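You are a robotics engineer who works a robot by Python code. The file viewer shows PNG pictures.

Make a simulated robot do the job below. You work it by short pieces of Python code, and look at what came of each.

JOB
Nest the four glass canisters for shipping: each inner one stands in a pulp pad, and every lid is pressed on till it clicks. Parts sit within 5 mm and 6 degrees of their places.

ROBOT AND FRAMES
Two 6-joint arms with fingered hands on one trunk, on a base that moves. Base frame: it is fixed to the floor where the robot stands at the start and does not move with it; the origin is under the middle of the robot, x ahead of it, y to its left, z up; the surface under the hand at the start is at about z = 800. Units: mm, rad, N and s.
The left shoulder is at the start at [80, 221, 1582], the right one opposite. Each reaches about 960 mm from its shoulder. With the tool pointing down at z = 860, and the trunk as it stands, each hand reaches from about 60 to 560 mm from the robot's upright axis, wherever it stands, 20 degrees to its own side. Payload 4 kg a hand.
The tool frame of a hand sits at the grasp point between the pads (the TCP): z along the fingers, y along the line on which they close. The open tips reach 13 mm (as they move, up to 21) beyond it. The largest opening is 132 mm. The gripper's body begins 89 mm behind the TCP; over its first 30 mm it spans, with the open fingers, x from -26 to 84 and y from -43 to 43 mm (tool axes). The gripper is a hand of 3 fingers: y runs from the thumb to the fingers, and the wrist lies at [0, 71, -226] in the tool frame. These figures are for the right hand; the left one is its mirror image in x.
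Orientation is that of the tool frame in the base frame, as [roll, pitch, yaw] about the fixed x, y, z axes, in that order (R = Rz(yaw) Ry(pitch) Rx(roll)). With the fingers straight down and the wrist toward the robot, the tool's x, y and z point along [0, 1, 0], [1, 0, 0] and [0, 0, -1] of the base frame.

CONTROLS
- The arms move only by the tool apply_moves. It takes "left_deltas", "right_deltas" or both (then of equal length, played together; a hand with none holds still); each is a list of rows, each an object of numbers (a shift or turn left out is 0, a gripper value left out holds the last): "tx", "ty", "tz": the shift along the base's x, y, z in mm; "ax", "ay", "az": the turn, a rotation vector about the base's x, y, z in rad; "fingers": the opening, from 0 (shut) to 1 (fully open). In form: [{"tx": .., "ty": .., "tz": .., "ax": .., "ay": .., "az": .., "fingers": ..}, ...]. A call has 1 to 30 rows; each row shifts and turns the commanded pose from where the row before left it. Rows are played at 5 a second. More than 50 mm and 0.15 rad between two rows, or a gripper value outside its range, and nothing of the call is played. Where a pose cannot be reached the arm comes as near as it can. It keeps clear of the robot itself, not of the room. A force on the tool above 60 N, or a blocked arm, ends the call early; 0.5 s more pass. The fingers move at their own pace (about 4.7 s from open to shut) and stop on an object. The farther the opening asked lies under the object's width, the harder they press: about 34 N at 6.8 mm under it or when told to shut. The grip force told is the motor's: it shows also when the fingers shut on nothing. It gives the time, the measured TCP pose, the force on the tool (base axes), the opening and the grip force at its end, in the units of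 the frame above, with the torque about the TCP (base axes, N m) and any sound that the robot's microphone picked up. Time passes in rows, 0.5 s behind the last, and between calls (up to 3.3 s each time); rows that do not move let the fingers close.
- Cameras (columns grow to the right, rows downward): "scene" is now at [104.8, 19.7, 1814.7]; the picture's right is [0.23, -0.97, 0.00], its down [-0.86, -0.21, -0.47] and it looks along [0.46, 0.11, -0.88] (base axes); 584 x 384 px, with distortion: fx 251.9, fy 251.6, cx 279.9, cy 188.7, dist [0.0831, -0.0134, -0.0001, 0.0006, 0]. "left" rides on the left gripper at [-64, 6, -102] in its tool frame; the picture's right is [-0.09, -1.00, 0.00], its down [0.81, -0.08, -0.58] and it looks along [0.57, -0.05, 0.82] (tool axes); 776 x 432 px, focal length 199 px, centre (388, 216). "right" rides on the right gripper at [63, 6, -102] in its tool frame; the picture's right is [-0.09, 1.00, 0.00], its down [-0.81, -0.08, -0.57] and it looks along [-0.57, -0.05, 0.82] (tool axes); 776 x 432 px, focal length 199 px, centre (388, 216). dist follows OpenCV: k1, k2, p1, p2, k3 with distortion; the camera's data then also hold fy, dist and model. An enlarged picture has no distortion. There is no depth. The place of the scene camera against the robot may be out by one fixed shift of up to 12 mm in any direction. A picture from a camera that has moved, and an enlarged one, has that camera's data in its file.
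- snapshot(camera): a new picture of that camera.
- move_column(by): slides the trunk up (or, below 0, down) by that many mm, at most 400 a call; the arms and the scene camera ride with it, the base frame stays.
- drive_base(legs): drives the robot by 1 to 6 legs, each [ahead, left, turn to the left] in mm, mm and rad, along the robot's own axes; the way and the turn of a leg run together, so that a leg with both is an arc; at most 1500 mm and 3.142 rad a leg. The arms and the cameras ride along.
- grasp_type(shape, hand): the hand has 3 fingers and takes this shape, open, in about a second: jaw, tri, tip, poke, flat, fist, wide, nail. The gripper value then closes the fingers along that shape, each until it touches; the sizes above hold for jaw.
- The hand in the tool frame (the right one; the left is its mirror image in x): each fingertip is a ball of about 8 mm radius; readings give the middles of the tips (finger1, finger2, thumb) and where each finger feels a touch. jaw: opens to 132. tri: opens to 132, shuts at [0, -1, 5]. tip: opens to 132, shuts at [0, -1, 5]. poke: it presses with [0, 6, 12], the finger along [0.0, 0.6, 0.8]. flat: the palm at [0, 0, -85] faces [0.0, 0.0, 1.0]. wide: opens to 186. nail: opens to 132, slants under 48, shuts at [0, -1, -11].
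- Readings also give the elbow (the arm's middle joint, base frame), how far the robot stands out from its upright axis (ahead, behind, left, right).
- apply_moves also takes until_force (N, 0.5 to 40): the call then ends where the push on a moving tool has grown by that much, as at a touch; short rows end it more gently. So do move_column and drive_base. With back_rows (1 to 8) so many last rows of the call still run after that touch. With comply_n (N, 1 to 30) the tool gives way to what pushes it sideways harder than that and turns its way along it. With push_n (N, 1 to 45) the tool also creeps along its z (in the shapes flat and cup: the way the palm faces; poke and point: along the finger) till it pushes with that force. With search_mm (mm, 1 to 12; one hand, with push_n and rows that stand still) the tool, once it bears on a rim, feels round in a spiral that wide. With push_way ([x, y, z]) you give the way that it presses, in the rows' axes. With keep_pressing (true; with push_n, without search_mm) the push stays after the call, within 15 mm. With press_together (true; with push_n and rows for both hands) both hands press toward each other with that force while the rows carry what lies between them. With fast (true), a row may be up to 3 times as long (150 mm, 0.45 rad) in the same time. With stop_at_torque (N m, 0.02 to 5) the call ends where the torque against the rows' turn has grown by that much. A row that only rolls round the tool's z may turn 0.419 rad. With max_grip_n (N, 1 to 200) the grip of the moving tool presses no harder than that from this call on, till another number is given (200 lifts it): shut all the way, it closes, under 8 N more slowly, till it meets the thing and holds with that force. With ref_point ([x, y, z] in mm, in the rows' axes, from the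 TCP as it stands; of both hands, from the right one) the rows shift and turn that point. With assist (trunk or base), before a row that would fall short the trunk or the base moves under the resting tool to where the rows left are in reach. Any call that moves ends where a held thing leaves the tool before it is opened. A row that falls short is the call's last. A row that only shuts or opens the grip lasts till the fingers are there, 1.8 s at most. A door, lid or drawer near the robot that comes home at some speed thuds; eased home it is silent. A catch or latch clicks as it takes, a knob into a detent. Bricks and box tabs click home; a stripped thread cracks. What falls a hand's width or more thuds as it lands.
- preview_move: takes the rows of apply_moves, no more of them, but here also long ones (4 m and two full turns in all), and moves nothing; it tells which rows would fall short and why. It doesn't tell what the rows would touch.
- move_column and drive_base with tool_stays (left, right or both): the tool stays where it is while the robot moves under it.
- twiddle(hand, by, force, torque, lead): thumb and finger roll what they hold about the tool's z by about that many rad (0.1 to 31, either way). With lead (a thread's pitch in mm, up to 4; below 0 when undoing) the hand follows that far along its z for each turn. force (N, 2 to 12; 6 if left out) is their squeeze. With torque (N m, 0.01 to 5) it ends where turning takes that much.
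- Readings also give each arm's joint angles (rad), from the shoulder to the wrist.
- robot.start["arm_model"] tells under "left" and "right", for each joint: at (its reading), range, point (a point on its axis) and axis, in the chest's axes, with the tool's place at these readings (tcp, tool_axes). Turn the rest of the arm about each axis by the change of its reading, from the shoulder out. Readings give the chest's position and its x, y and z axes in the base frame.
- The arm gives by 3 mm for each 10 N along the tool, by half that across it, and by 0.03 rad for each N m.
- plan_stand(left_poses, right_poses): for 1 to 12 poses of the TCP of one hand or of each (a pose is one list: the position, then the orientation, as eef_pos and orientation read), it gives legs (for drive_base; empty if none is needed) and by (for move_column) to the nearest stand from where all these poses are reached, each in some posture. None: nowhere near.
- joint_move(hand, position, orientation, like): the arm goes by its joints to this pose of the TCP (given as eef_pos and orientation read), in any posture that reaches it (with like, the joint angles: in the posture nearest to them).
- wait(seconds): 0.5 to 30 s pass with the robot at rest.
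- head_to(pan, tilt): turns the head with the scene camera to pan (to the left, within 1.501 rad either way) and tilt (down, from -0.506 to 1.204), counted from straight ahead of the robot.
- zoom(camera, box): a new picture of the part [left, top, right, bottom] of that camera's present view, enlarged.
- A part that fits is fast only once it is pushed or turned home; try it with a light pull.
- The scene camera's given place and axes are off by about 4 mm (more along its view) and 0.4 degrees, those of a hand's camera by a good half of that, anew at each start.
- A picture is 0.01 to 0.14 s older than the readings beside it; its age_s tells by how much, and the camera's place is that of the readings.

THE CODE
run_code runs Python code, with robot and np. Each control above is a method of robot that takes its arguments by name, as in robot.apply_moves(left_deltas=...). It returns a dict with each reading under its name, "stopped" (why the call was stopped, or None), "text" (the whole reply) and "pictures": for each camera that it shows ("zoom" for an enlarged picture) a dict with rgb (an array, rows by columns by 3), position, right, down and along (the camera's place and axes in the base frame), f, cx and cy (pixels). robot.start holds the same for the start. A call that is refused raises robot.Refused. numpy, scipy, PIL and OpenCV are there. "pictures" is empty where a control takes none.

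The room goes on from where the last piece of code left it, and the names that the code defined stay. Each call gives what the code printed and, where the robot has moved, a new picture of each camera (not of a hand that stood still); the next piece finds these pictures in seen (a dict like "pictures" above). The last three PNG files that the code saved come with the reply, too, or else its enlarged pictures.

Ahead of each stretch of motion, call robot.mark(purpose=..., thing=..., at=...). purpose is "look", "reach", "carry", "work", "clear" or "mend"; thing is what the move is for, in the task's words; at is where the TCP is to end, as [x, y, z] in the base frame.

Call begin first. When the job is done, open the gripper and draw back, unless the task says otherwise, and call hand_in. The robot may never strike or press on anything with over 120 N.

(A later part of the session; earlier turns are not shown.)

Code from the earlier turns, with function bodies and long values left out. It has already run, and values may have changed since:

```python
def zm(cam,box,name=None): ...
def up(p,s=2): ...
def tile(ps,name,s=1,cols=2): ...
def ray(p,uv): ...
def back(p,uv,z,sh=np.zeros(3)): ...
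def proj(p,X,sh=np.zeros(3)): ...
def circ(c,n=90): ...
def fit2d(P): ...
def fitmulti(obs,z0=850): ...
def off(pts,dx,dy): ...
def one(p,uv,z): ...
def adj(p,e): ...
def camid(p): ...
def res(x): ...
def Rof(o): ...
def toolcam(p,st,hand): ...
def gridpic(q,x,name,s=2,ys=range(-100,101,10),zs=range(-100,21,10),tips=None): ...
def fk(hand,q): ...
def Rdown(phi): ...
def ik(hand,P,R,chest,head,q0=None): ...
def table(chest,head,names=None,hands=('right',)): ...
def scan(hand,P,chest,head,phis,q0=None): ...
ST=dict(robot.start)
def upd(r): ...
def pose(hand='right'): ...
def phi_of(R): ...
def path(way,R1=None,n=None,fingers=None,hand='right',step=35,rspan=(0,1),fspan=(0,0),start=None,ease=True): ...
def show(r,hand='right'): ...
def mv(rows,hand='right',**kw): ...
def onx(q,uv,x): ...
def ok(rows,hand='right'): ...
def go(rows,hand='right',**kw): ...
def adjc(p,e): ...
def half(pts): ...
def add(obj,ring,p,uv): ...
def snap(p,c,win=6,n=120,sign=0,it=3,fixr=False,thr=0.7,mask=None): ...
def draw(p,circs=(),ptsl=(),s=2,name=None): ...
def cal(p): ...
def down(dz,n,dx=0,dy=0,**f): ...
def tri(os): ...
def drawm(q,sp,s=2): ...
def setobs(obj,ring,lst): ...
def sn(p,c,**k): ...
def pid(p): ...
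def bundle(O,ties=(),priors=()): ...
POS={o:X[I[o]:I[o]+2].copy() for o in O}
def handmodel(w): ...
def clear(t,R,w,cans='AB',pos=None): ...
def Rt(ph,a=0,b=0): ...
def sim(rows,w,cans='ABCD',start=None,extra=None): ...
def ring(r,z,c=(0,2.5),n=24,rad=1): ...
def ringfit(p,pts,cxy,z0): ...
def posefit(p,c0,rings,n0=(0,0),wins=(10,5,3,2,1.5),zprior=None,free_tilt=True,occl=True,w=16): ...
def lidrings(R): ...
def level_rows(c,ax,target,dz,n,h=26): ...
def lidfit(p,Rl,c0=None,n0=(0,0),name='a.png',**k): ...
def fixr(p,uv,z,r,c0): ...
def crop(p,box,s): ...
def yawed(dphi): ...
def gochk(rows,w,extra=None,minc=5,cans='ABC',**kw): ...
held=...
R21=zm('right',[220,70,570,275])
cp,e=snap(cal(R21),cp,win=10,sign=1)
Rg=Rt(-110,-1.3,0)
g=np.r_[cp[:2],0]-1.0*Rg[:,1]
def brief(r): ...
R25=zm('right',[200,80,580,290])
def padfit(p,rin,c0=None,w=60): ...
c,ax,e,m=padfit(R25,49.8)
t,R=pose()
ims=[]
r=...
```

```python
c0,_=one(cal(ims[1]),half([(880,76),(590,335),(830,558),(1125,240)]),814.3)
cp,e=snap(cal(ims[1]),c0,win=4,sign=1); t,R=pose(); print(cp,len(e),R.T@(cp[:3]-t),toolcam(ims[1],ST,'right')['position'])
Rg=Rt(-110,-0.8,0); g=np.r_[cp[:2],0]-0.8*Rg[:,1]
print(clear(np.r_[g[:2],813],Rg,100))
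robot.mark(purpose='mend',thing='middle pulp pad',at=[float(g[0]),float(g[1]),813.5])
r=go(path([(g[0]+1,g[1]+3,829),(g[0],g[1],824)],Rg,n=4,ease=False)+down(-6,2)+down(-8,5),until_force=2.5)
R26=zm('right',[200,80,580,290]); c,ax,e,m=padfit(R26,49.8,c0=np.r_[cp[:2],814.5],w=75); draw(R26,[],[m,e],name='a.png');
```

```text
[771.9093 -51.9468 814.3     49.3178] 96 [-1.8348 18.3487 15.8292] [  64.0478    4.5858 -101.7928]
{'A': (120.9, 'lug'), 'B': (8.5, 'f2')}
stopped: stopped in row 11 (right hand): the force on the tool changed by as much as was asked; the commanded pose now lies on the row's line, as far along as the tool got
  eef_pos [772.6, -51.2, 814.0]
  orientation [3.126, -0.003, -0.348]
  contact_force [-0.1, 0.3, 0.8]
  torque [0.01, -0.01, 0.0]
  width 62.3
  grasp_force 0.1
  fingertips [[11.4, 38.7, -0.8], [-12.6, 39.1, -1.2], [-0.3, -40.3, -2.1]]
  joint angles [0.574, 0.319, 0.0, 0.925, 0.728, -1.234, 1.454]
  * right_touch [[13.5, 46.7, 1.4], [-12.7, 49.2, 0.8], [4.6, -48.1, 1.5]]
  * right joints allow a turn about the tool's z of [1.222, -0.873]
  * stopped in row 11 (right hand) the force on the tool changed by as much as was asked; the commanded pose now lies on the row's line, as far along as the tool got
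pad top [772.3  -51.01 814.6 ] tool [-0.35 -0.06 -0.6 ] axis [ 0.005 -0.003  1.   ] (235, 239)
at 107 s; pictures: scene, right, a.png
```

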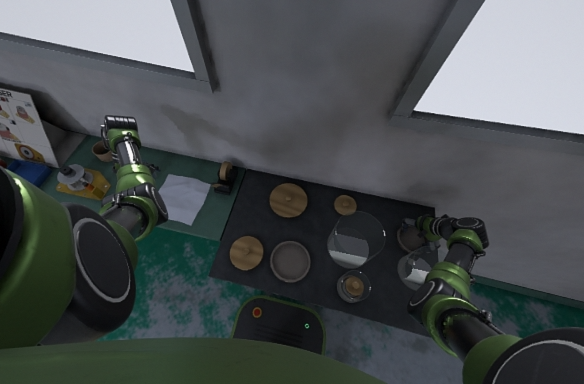

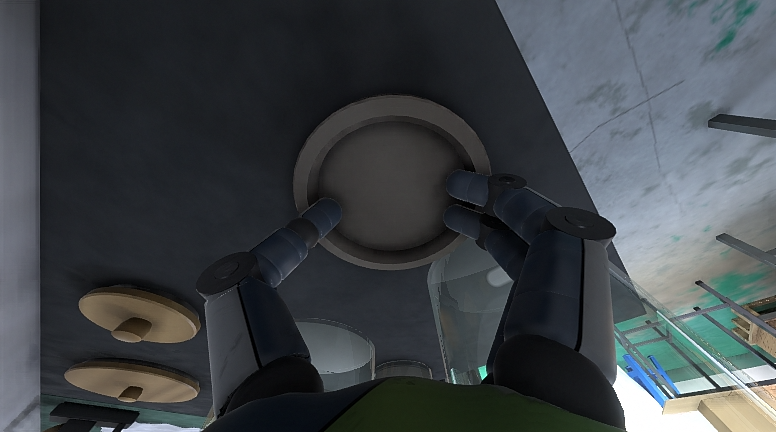

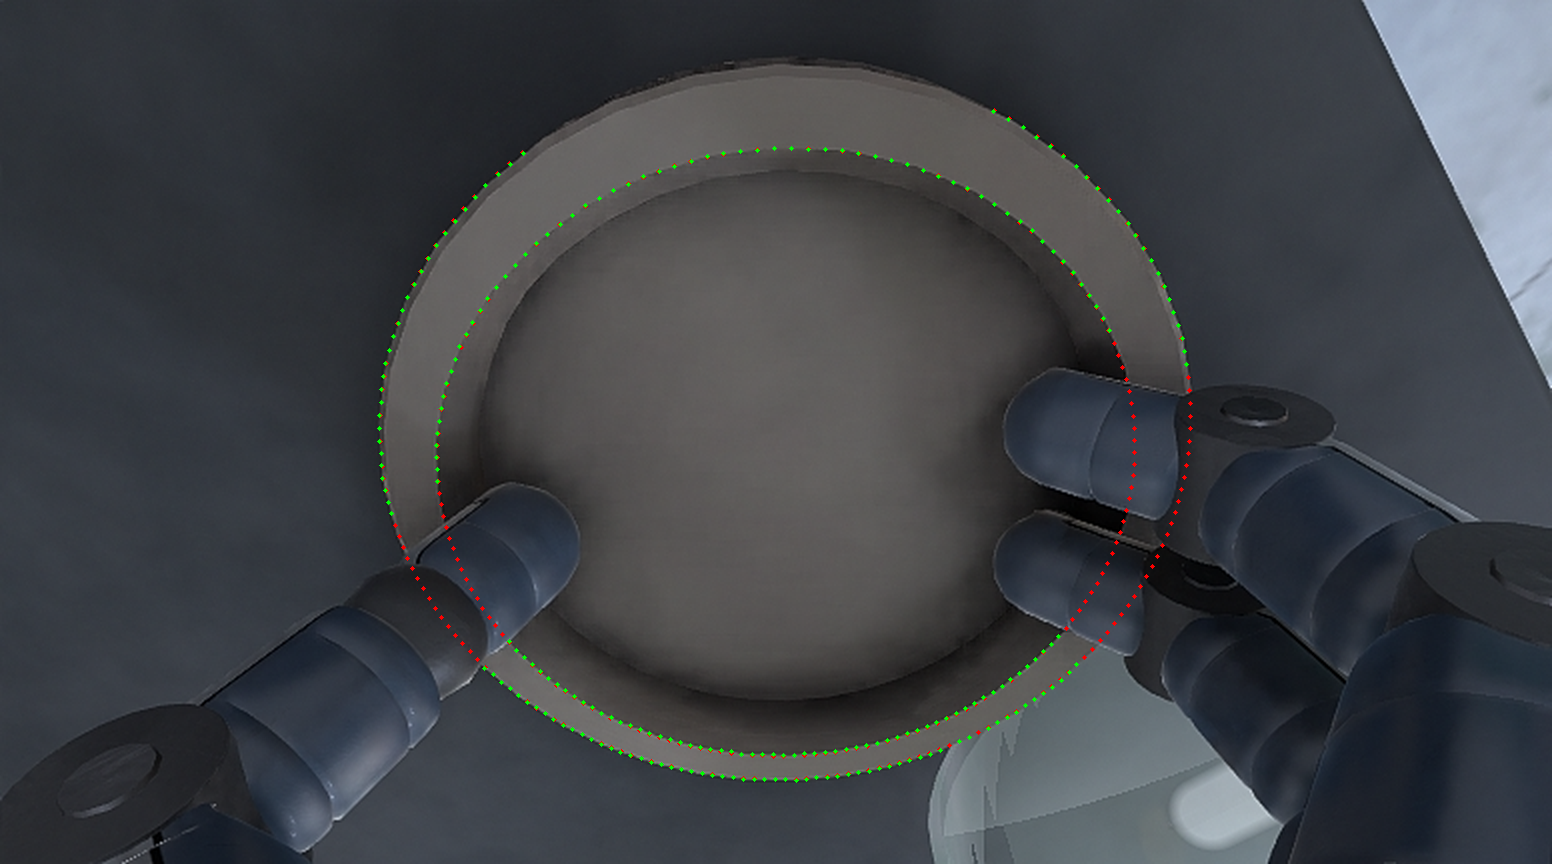

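```python
robot.mark(purpose='mend',thing='middle pulp pad',at=[772.6,-51.2,814.5])
r=upd(robot.apply_moves(right_deltas=[dict(fingers=0.525),dict(),dict()])); brief(r)
R27=zm('right',[200,80,580,290]); c,ax,e,m=padfit(R27,49.8,c0=np.r_[cp[:2],814.5],w=75); draw(R27,[],[m,e],name='a.png');
```

```text
108.2 [772.8, -50.4, 818.0] w 70.0 g 0.0 F [-1.99, 0.57, 10.21] T [-0.16, 0.07, -0.03] 
   tips [[12.5, 38.7, 3.7], [-12.2, 39.3, 3.8], [0.5, -39.3, 2.9]] touch [[16.5, 45.5, 8.4], [-16.2, 46.4, 7.7], [4.9, -45.8, 6.7]]  
pad top [772.13 -50.6  815.  ] tool [-0.58  0.37  3.  ] axis [ 0.007 -0.003  1.   ] (239, 242)
at 108 s; pictures: scene, right, a.png
```

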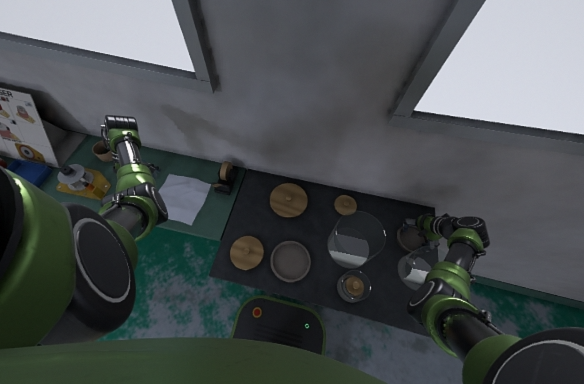

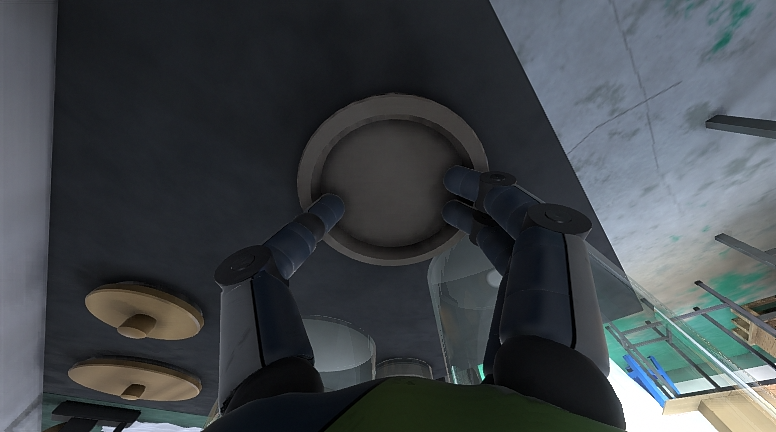

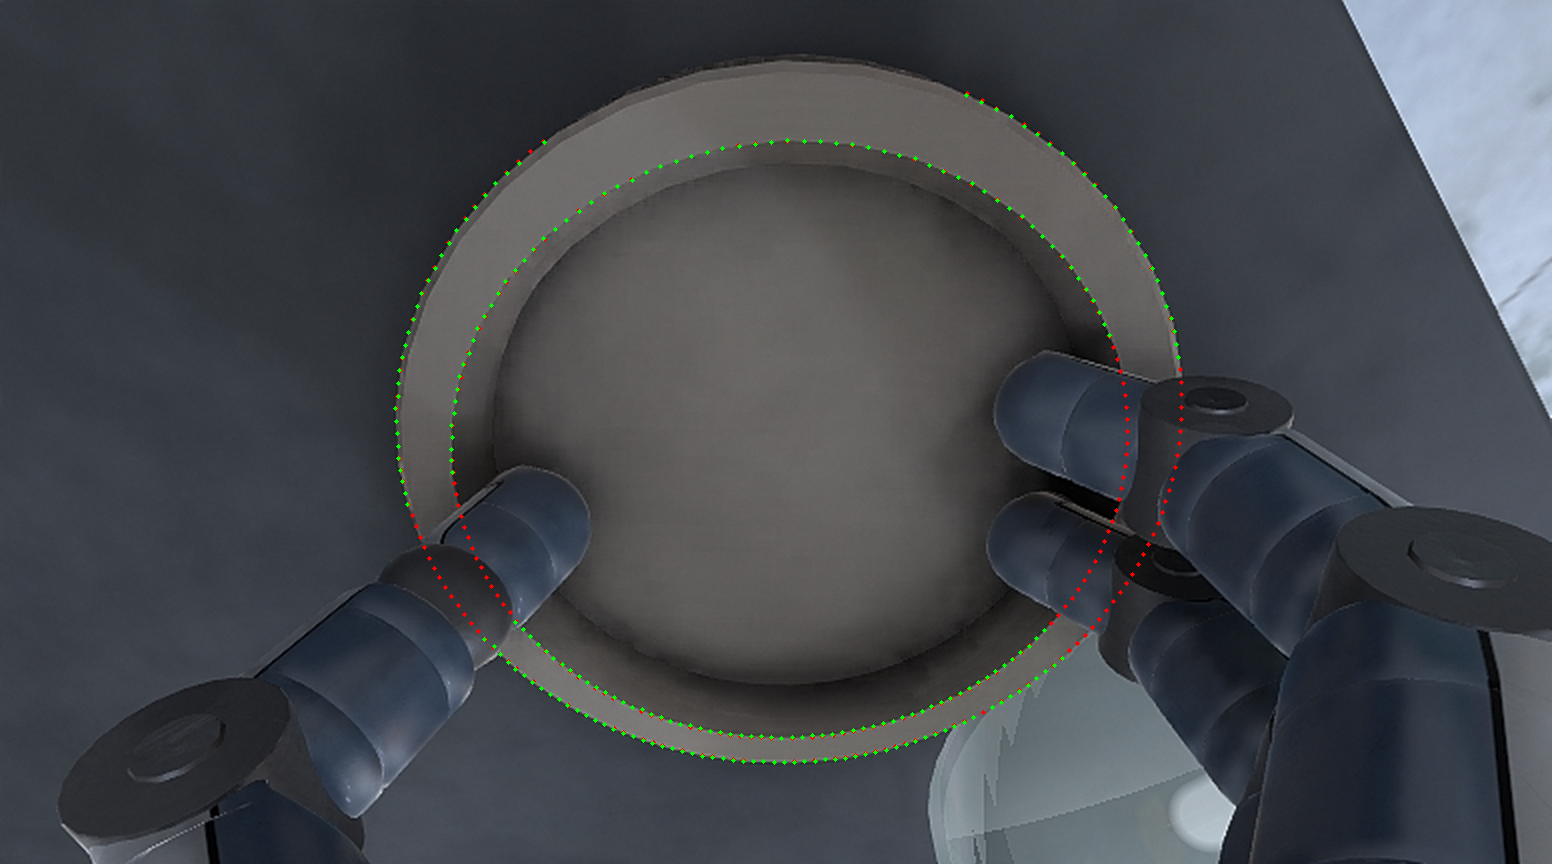

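```python
robot.mark(purpose='carry',thing='middle pulp pad',at=[660,-102,897])
r=upd(robot.apply_moves(right_deltas=[dict(tz=2),dict(tz=3),dict(tz=5,tx=.7),dict(tz=6,tx=1)])); brief(r)
R28=zm('right',[200,80,580,290]); c,ax,e,m=padfit(R28,49.8,w=62); draw(R28,[],[m,e],name='a.png');
```

```text
109.6 [773.9, -51.7, 828.4] w 69.8 g 0.0 F [-0.6, -0.3, 0.1] T [0.03, 0.02, 0.0] 
   tips [[11.8, 45.6, 3.9], [-11.8, 45.5, 3.7], [0.0, -47.5, 3.1]] touch None  
pad top [775.42 -50.29 819.66] tool [ 0.93 -1.96  8.71] axis [-0.057  0.033  0.998] (86, 242)
at 110 s; pictures: scene, right, a.png
```

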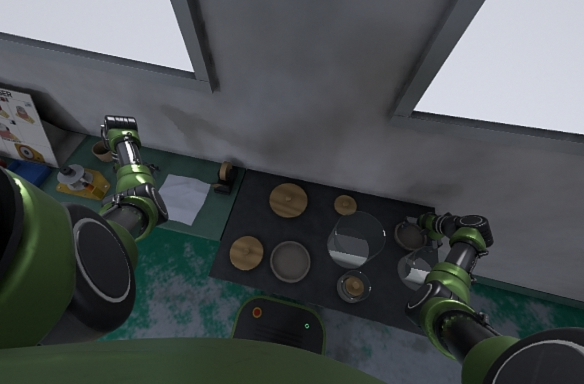

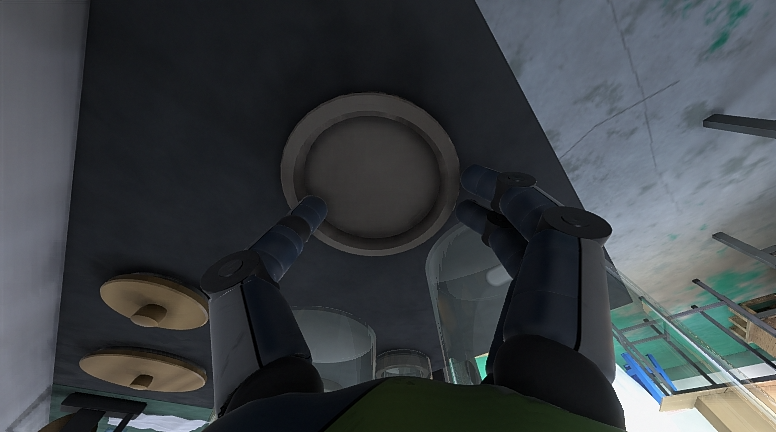

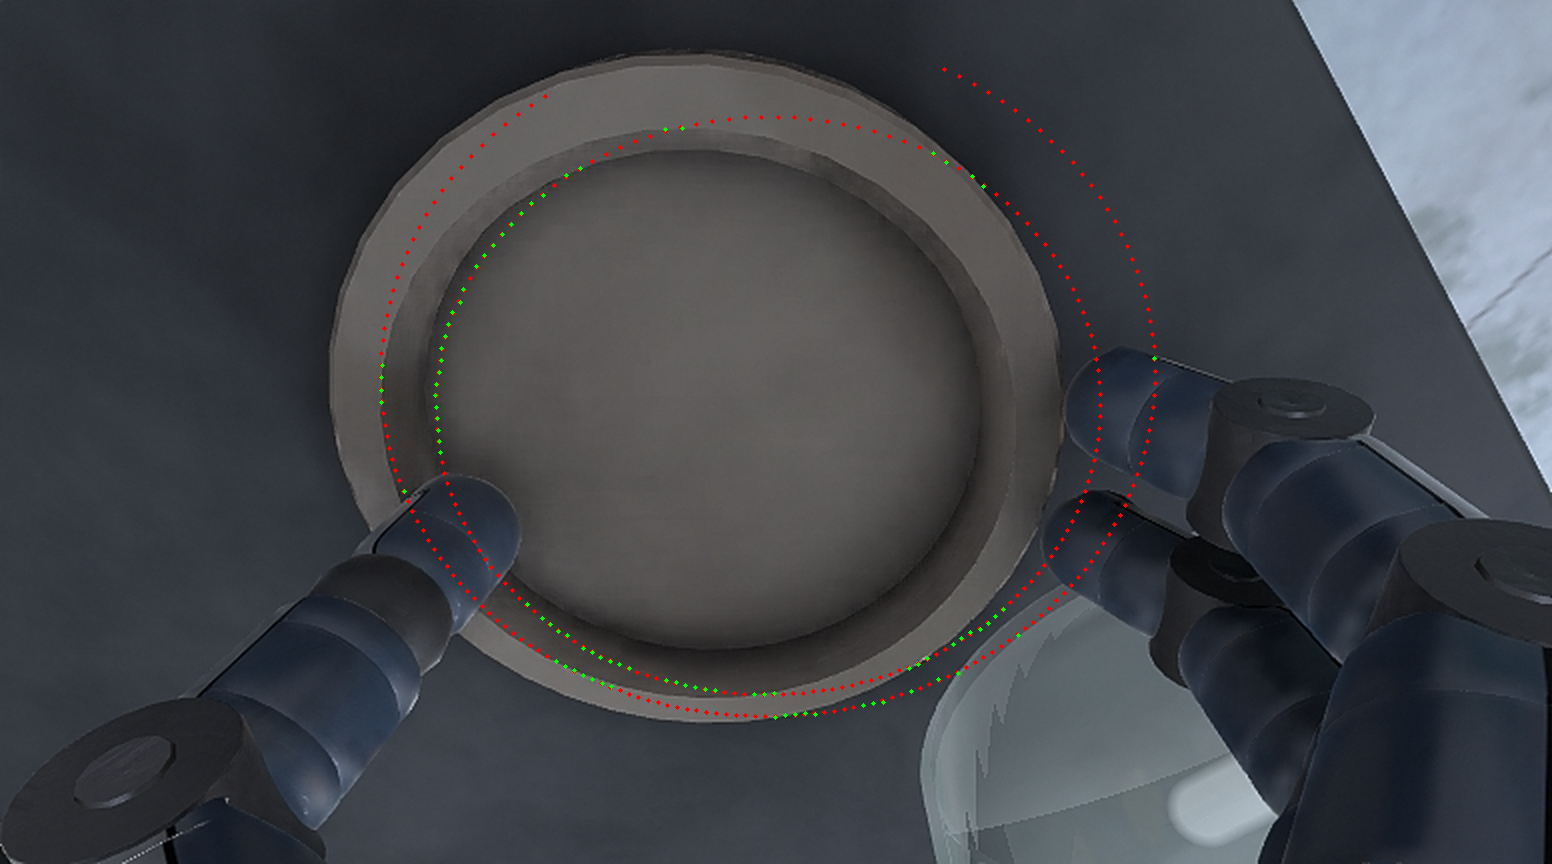

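```python
c0,_=one(cal(R28),half([(690,128),(381,385),(720,698),(1016,420)]),814.3)
cp,e=snap(cal(R28),c0,win=4,sign=1); t,R=pose(); print(cp,len(e),R.T@(cp[:3]-t))
Rg=Rt(-100,-0.5,0); g=np.r_[cp[:2],0]-0.5*Rg[:,1]
print(clear(np.r_[g[:2],818],Rg,132))
robot.mark(purpose='mend',thing='middle pulp pad',at=[float(g[0]),float(g[1]),818])
r=go(path([(t[0],t[1]+1,837),(g[0],g[1],838)],Rg,n=10,fingers=1.0,fspan=(.25,1),ease=False))
R29=zm('right',[200,80,580,290]); c,ax,e,m=padfit(R29,49.8,c0=np.r_[cp[:2],814.5],w=132); draw(R29,[],[m,e],name='a.png');
```

```text
[777.6736 -39.5919 814.3     49.925 ] 111 [ -0.5972 -12.8603  13.9253]
{'A': (118.0, 'lug'), 'B': (22.4, 'f3')}
stopped: None
  eef_pos [779.6, -40.1, 839.3]
  orientation [3.131, -0.001, -0.177]
  contact_force [0.0, 0.2, -0.2]
  torque [-0.02, 0.03, 0.01]
  width 131.9
  grasp_force 0.1
  fingertips [[11.7, 74.3, 4.9], [-12.1, 74.1, 6.1], [-0.8, -74.7, 4.5]]
  joint angles [0.55, 0.335, 0.0, 0.981, 0.703, -1.382, 1.393]
  * right joints allow a turn about the tool's z of [1.222, -1.222]
pad top [779.41 -38.67 814.87] tool [-0.47 -1.63 24.41] axis [ 0.001 -0.001  1.   ] (314, 321)
at 112 s; pictures: scene, right, a.png
```

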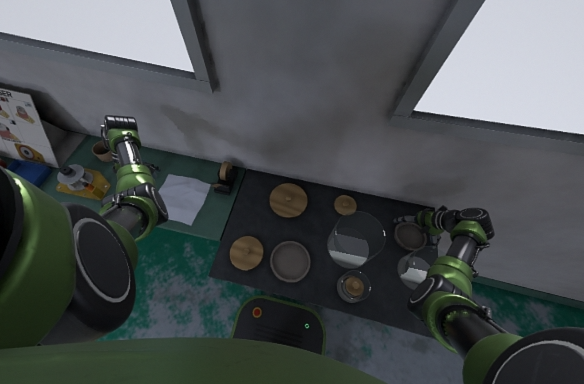

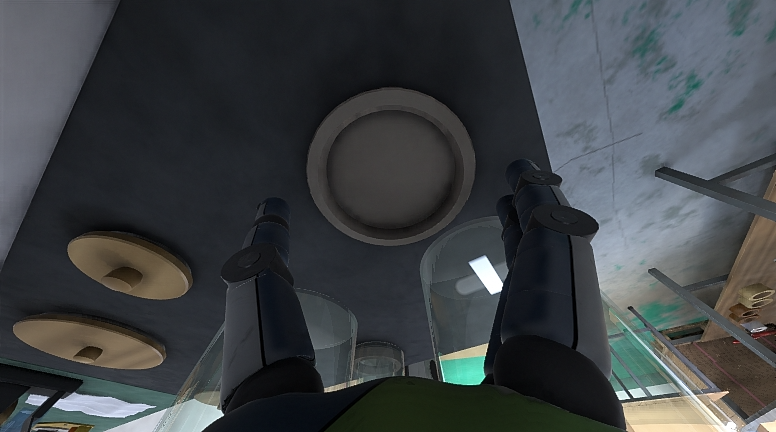

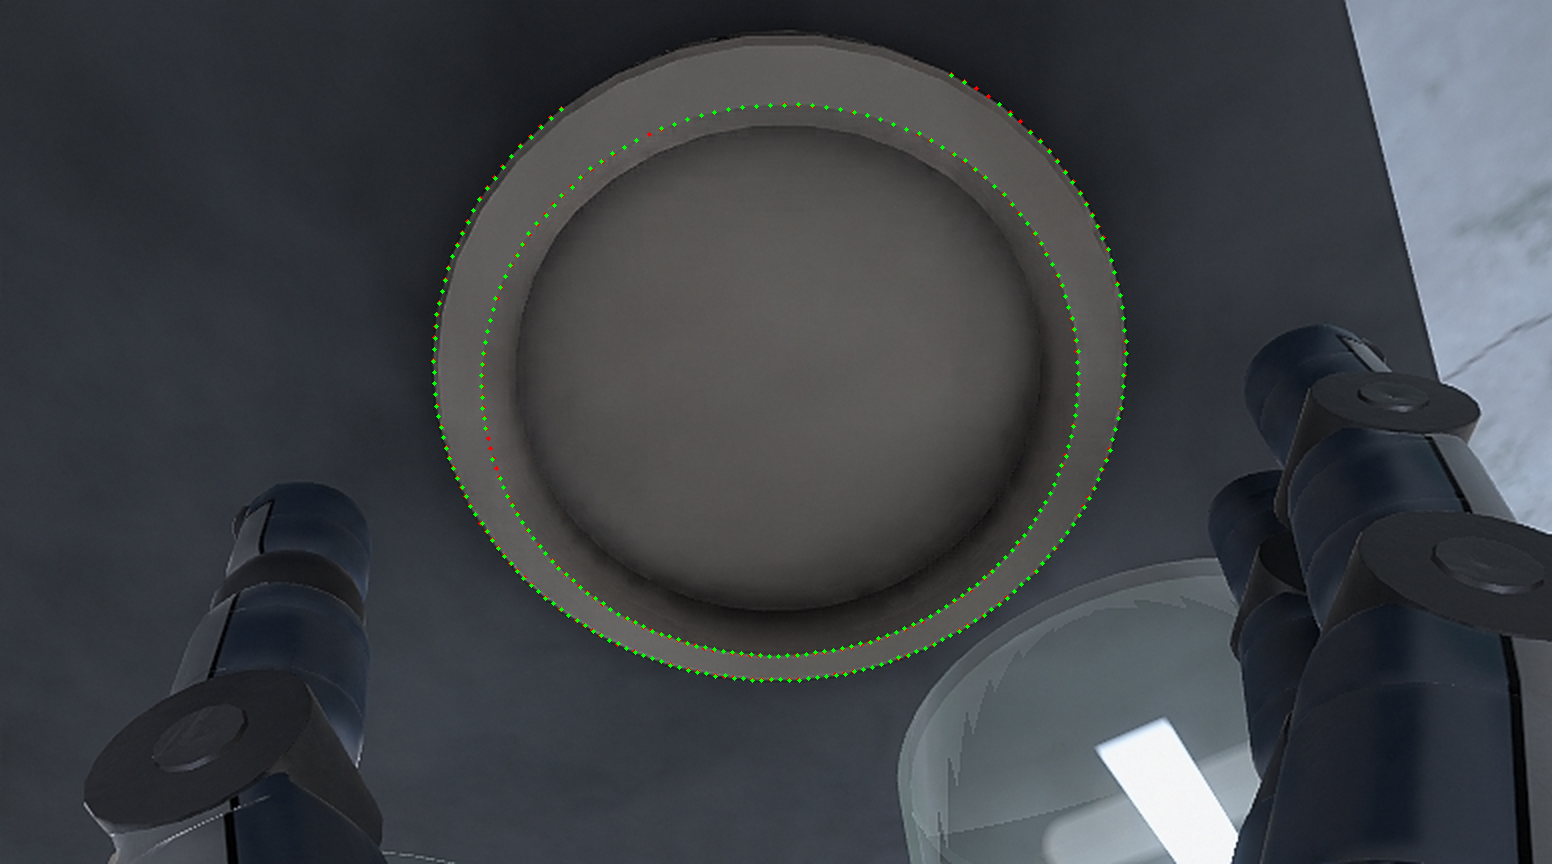

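```python
robot.mark(purpose='mend',thing='middle pulp pad',at=[779.4,-38.2,817.3])
r=upd(robot.grasp_type(shape='jaw',hand='right'))
r=go(down(-15,3,-.1,2.0)+down(-6.8,3))
r=upd(robot.apply_moves(right_deltas=[dict(fingers=0.75),dict(),dict()],max_grip_n=10)); brief(r)
R30=zm('right',[200,80,580,290]); c,ax,e,m=padfit(R30,49.8,c0=np.r_[779.4,-38.7,814.5],w=116)
if held(r):
    robot.mark(purpose='carry',thing='middle pulp pad',at=[660,-102,937])
    r=upd(robot.apply_moves(right_deltas=[dict(tz=3),dict(tz=6),dict(tz=9),dict(tz=10)])); brief(r)
    t,R=pose(); R31=zm('right',[200,80,580,290]); c,ax,e,m=padfit(R31,49.8,c0=t+R@[0,0,2.5],w=116); draw(R31,[],[m,e],name='a.png');
```

```text
stopped: None
  eef_pos [778.3, -37.0, 816.3]
  orientation [3.131, -0.001, -0.177]
  contact_force [0.1, 0.2, -0.1]
  torque [-0.01, -0.03, 0.03]
  width 131.9
  grasp_force 0.0
  fingertips [[11.7, 74.3, 4.9], [-12.1, 74.1, 6.1], [-0.8, -74.7, 4.5]]
  joint angles [0.546, 0.37, 0.0, 0.855, 0.717, -1.311, 1.335]
  * right joints allow a turn about the tool's z of [1.222, -0.698]
116.0 [778.4, -37.0, 816.6] w 112.6 g 9.8 F [0.13, -0.09, -0.21] T [0.01, 0.01, 0.01] 
   tips [[11.7, 63.7, 6.0], [-11.9, 63.1, 5.3], [-0.2, -63.4, 5.3]] touch [[9.4, 58.2, 4.7], [-10.2, 57.3, 5.9], [0.5, -56.2, 3.5]]  
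pad top [779.16 -37.4  815.76] tool [0.82 0.25 0.84] axis [ 0.011 -0.004  1.   ] (293, 306)
117.3 [776.9, -37.7, 845.1] w 109.0 g 9.7 F [-0.1, 0.1, 0.1] T [0.0, 0.0, 0.0] 
   tips [[11.8, 61.9, 6.6], [-11.5, 63.3, 4.6], [0.3, -63.4, 4.1]] touch [[10.2, 56.0, 5.9], [-10.8, 56.6, 4.5], [-0.9, -56.9, 1.6]]  
pad top [776.71 -36.08 842.43] tool [-0.47 -1.59  2.65] axis [ 0.008 -0.016  1.   ] (301, 317)
at 117 s; pictures: scene, right, a.png
```

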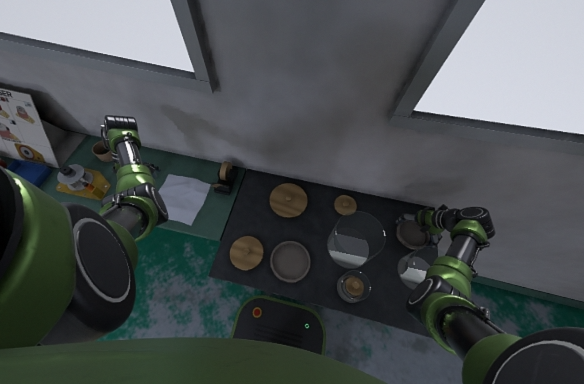

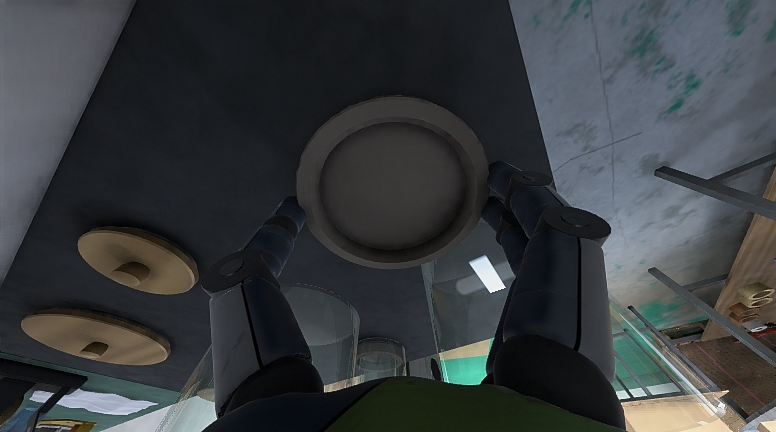

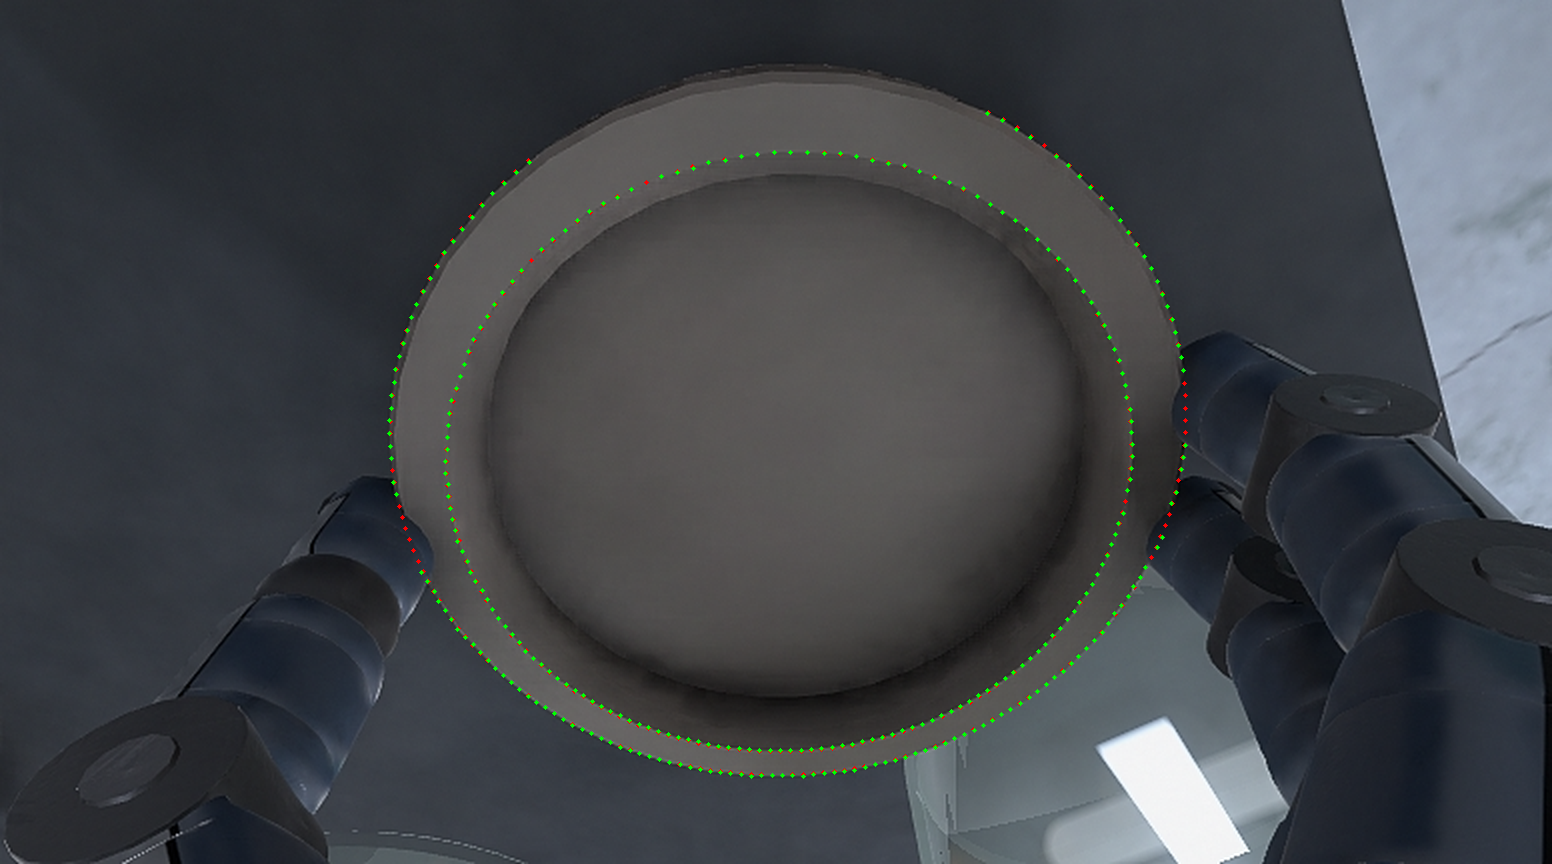

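```python
t,R=pose(); g=np.r_[POS['B'],0]+0.7*R[:,1]
robot.mark(purpose='carry',thing='middle pulp pad',at=[float(g[0]),float(g[1]),938])
r=gochk(path([(t[0],t[1],900),(t[0]-6,t[1]-4,948),(735,-62,966),(690,-87,964),(g[0],g[1],952)],None,n=13),115,extra=ring(58,17,(0,-1)))
t,R=pose(); R32=zm('right',[220,70,570,285]); c,ax,e,m=padfit(R32,49.8,c0=t+R@[0,-1,2.5],w=116); draw(R32,name='a.png');
Z32=zm('scene',[390,238,460,298]); draw(cal(Z32),[(*POS['B'],924.5,62.8),(c[0],c[1],c[2]-1.5,57.9)],name='b.png');
```

```text
{'A': (97.3, 't2', 10), 'B': (7.8, 'load', 5), 'C': (154.1, 'load', 12)}
stopped: None
  eef_pos [660.7, -102.6, 953.0]
  orientation [3.132, -0.003, -0.177]
  contact_force [0.5, -0.1, 1.0]
  torque [0.01, 0.01, 0.0]
  width 108.8
  grasp_force 10.3
  fingertips [[11.8, 61.9, 6.6], [-11.5, 63.3, 4.6], [0.3, -63.4, 4.1]]
  joint angles [0.771, 0.014, 0.0, 1.731, 0.702, -1.855, 1.499]
  * right_touch [[9.9, 56.5, 5.9], [-10.5, 57.7, 5.0], [-1.5, -56.4, 1.2]]
  * right joints allow a turn about the tool's z of [1.396, -0.175]
pad top [ 660.15 -102.05  951.46] tool [-0.64 -0.46  1.54] axis [ 0.008 -0.017  1.   ] (299, 315)
at 120 s; pictures: scene, right, a.png, b.png
```

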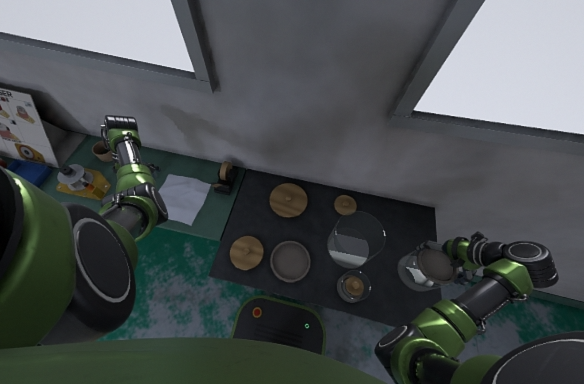

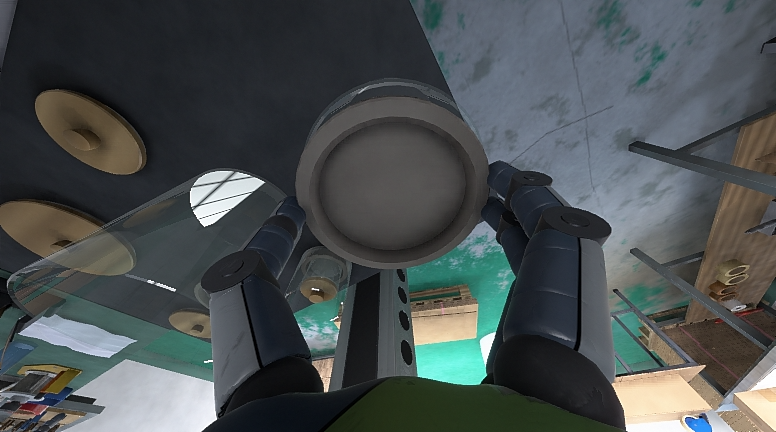

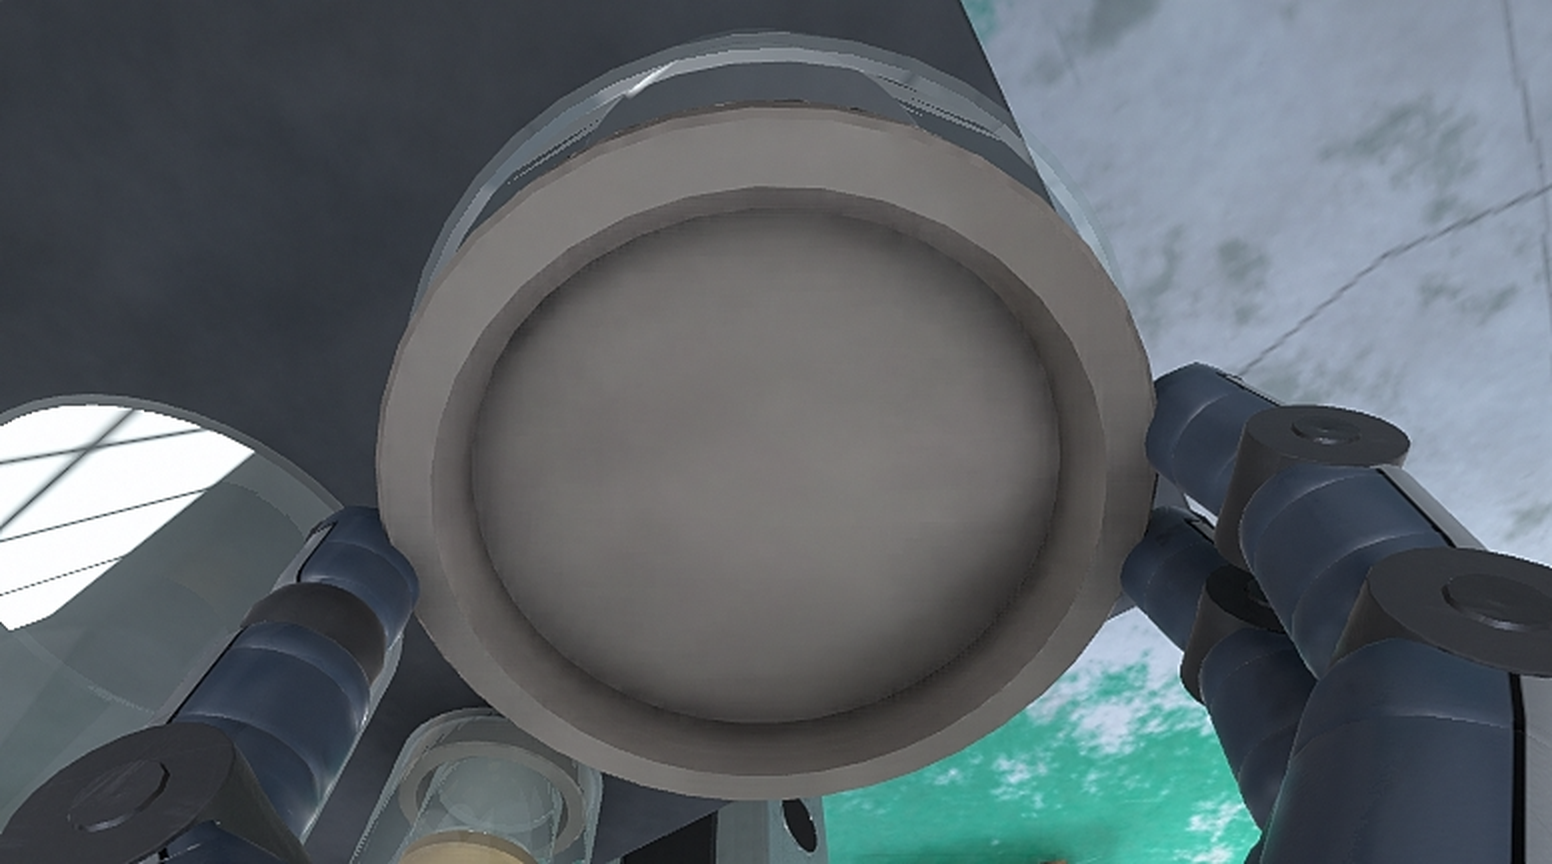

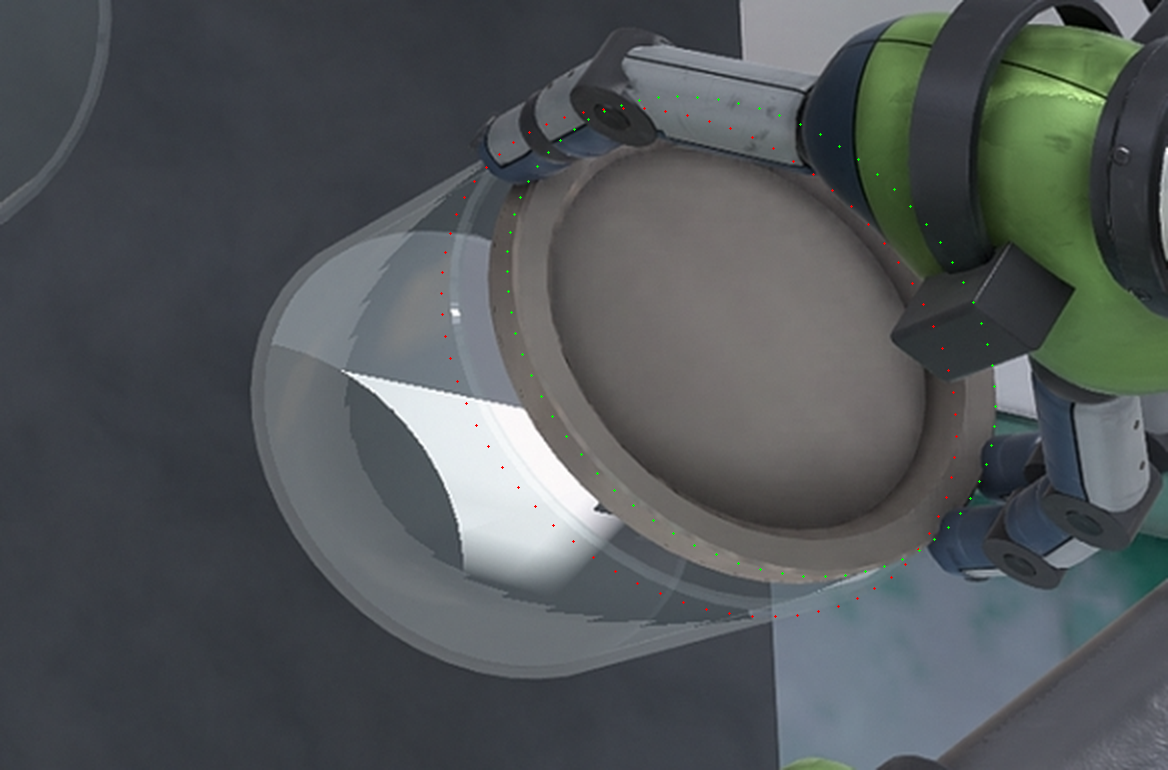

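```python
b=half([(775,31),(660,50),(560,100),(480,172),(432,255),(412,320),(890,46),(1000,103),(1060,165),(1110,240)])
for z in(922,924,926): print(z,one(cal(R32),b,z),fixr(cal(R32),b,z,62.9,POS['B']))
cb=fixr(cal(R32),b,924.5,62.9,POS['B'])[0]
if np.linalg.norm(cb-POS['B'])<3:
    robot.mark(purpose='carry',thing='middle pulp pad',at=[float(cb[0]),float(cb[1]),938])
    r=go(level_rows(c,ax,cb,-7,3,h=14)+down(-12,8),until_force=2.5)
    t,R=pose(); R33=zm('right',[220,70,570,285]); c,ax,e,m=padfit(R33,49.8,c0=t+R@[0,-1,2.5],w=116); draw(R33,name='a.png');
    Z33=zm('scene',[390,238,460,298]); draw(Z33,name='b.png');
```

```text
922 (array([ 660.4, -103.2,  922. ,   63.9]), np.float64(0.16)) (array([ 661.62, -103.36]), np.float64(0.28))
924 (array([ 661.4, -103.4,  924. ,   62.9]), np.float64(0.15)) (array([ 661.42, -103.36]), np.float64(0.16))
926 (array([ 662.3, -103.5,  926. ,   62. ]), np.float64(0.15)) (array([ 661.22, -103.36]), np.float64(0.25))
stopped: stopped in row 10 (right hand): the force on the tool changed by as much as was asked; the commanded pose now lies on the row's line, as far along as the tool got
  eef_pos [662.8, -102.9, 938.8]
  orientation [3.125, -0.008, -0.178]
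  contact_force [-0.9, -0.6, 0.9]
  torque [0.07, -0.03, 0.02]
  width 108.4
  grasp_force 10.2
  fingertips [[12.6, 62.8, 4.8], [-11.5, 63.3, 4.6], [0.3, -63.4, 4.1]]
  joint angles [0.766, 0.012, 0.0, 1.696, 0.688, -1.817, 1.471]
  * right_touch [[9.9, 57.3, 4.7], [-10.5, 56.6, 4.4], [-0.4, -57.3, 3.3]]
  * right joints allow a turn about the tool's z of [1.396, -0.349]
  * stopped in row 10 (right hand) the force on the tool changed by as much as was asked; the commanded pose now lies on the row's line, as far along as the tool got
pad top [ 661.28 -103.71  937.25] tool [-1.37  1.04  1.56] axis [ 0.004 -0.006  1.   ] (294, 313)
at 123 s; pictures: scene, right, a.png, b.png
```

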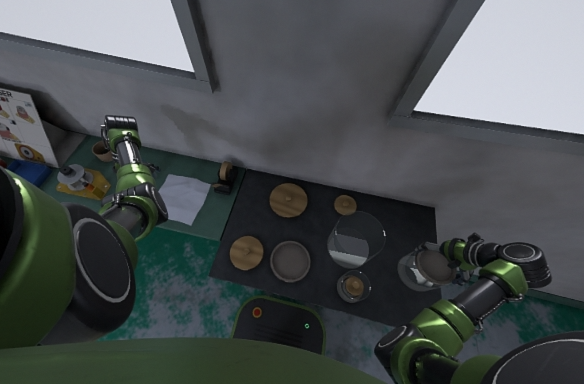

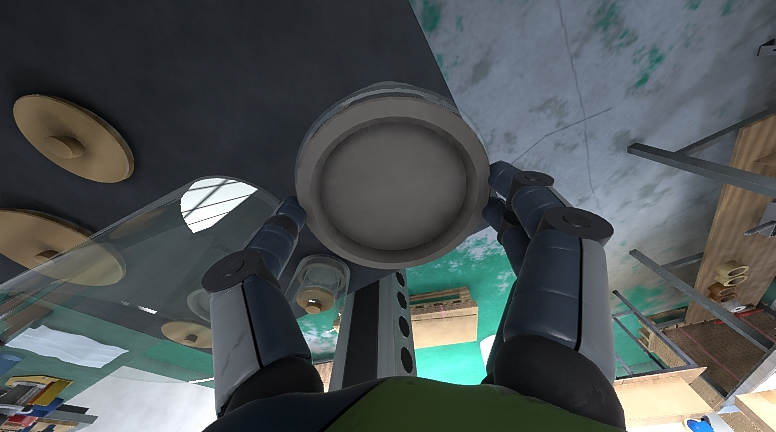

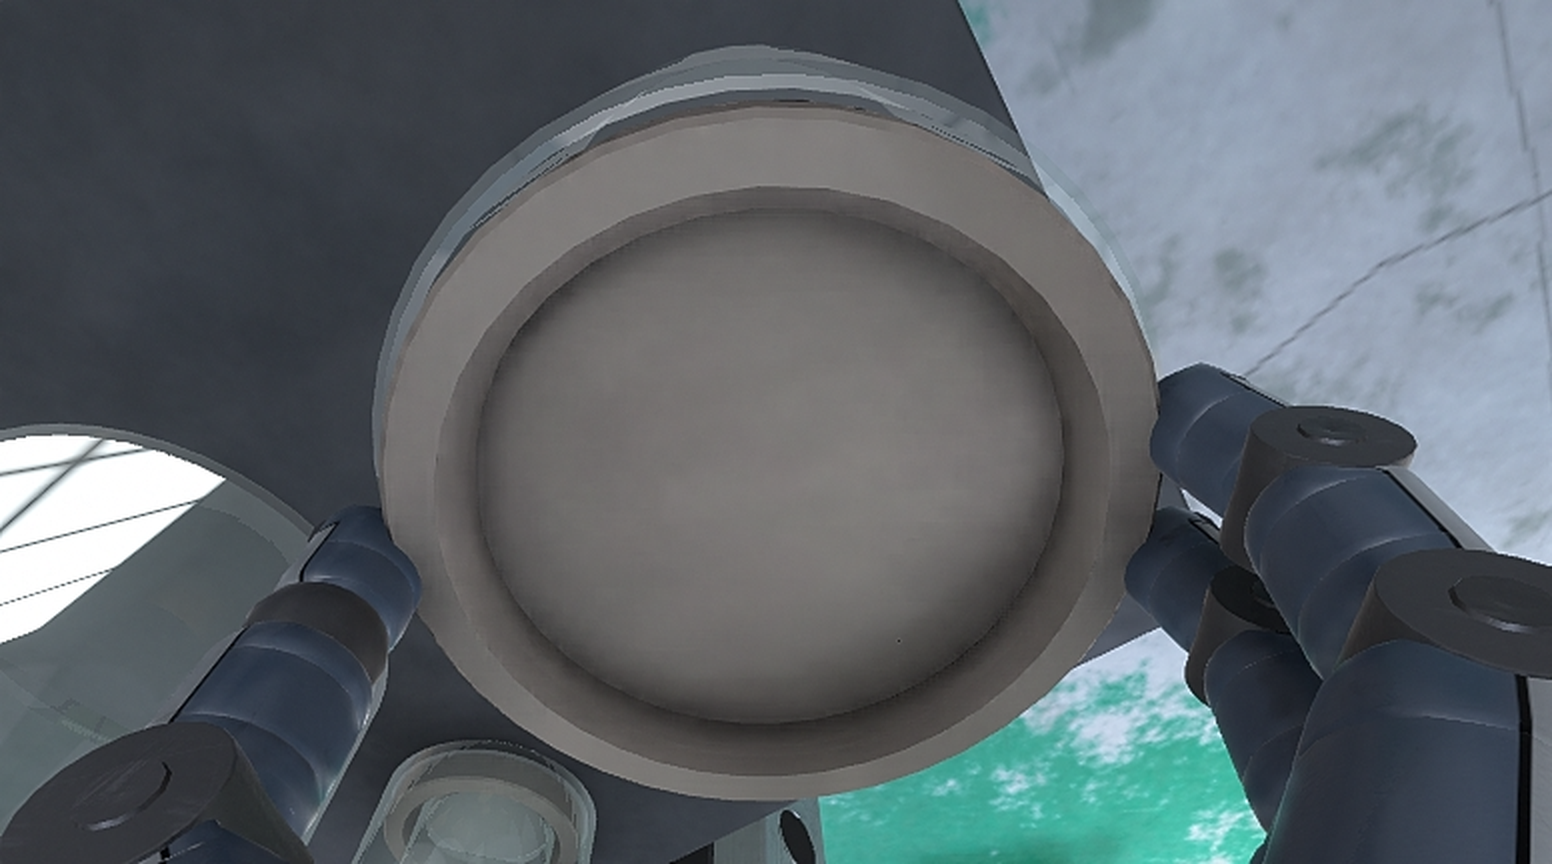

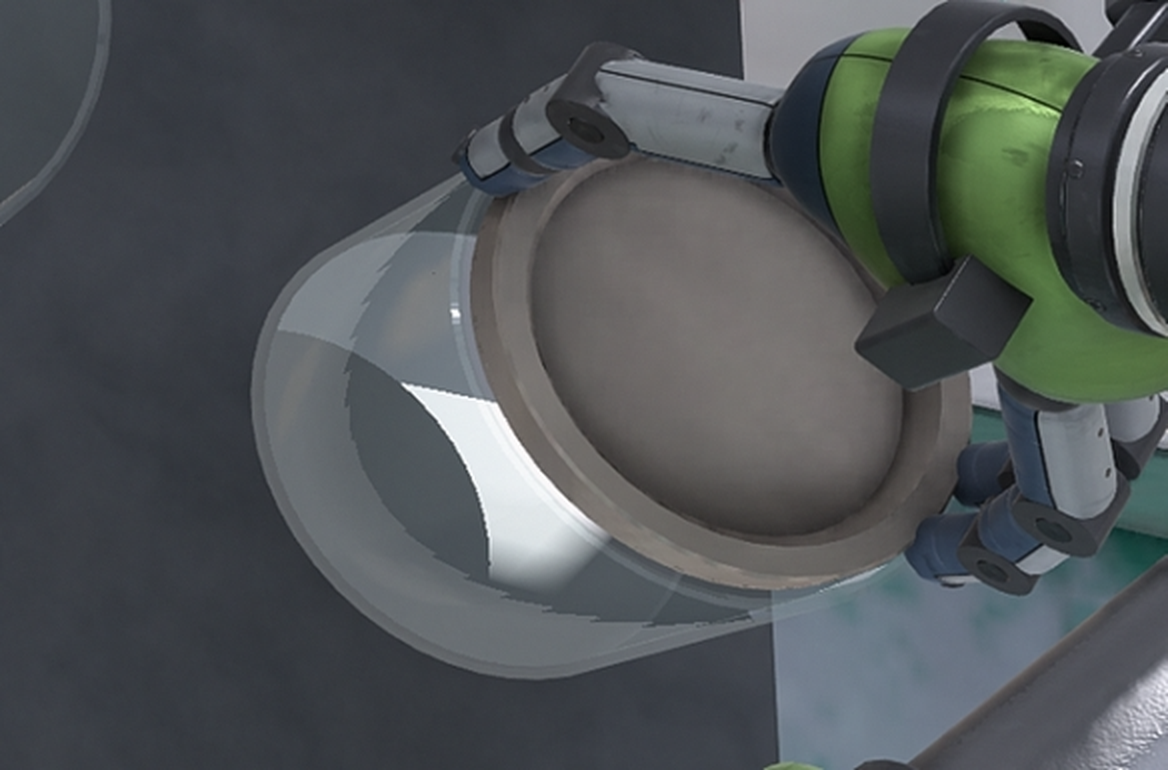

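```python
robot.mark(purpose='clear',thing='middle pulp pad',at=[662.8,-102.9,938])
r=upd(robot.apply_moves(right_deltas=[dict(tz=-0.7),dict(),dict(fingers=0.96),dict()])); brief(r)
R34=zm('right',[220,60,570,275]); c,ax,e,m=padfit(R34,49.8,c0=np.r_[661.3,-103.5,818.5],w=126); draw(R34,[],[m,e],name='a.png');
Z34=zm('scene',[390,238,460,298]); draw(Z34,name='b.png');
```

```text
124.5 [663.5, -102.8, 936.4] w 126.0 g 0.1 F [0.09, 0.0, 1.03] T [0.01, 0.0, 0.01] 
   tips [[12.0, 71.0, 5.0], [-11.9, 72.9, 5.2], [0.5, -72.2, 4.3]] touch None thud 
pad top [ 661.33 -104.05  820.33] tool [ -2.96  -0.78 116.05] axis [ 0.003 -0.002  1.   ] (313, 321)
at 125 s; pictures: scene, right, a.png, b.png
```

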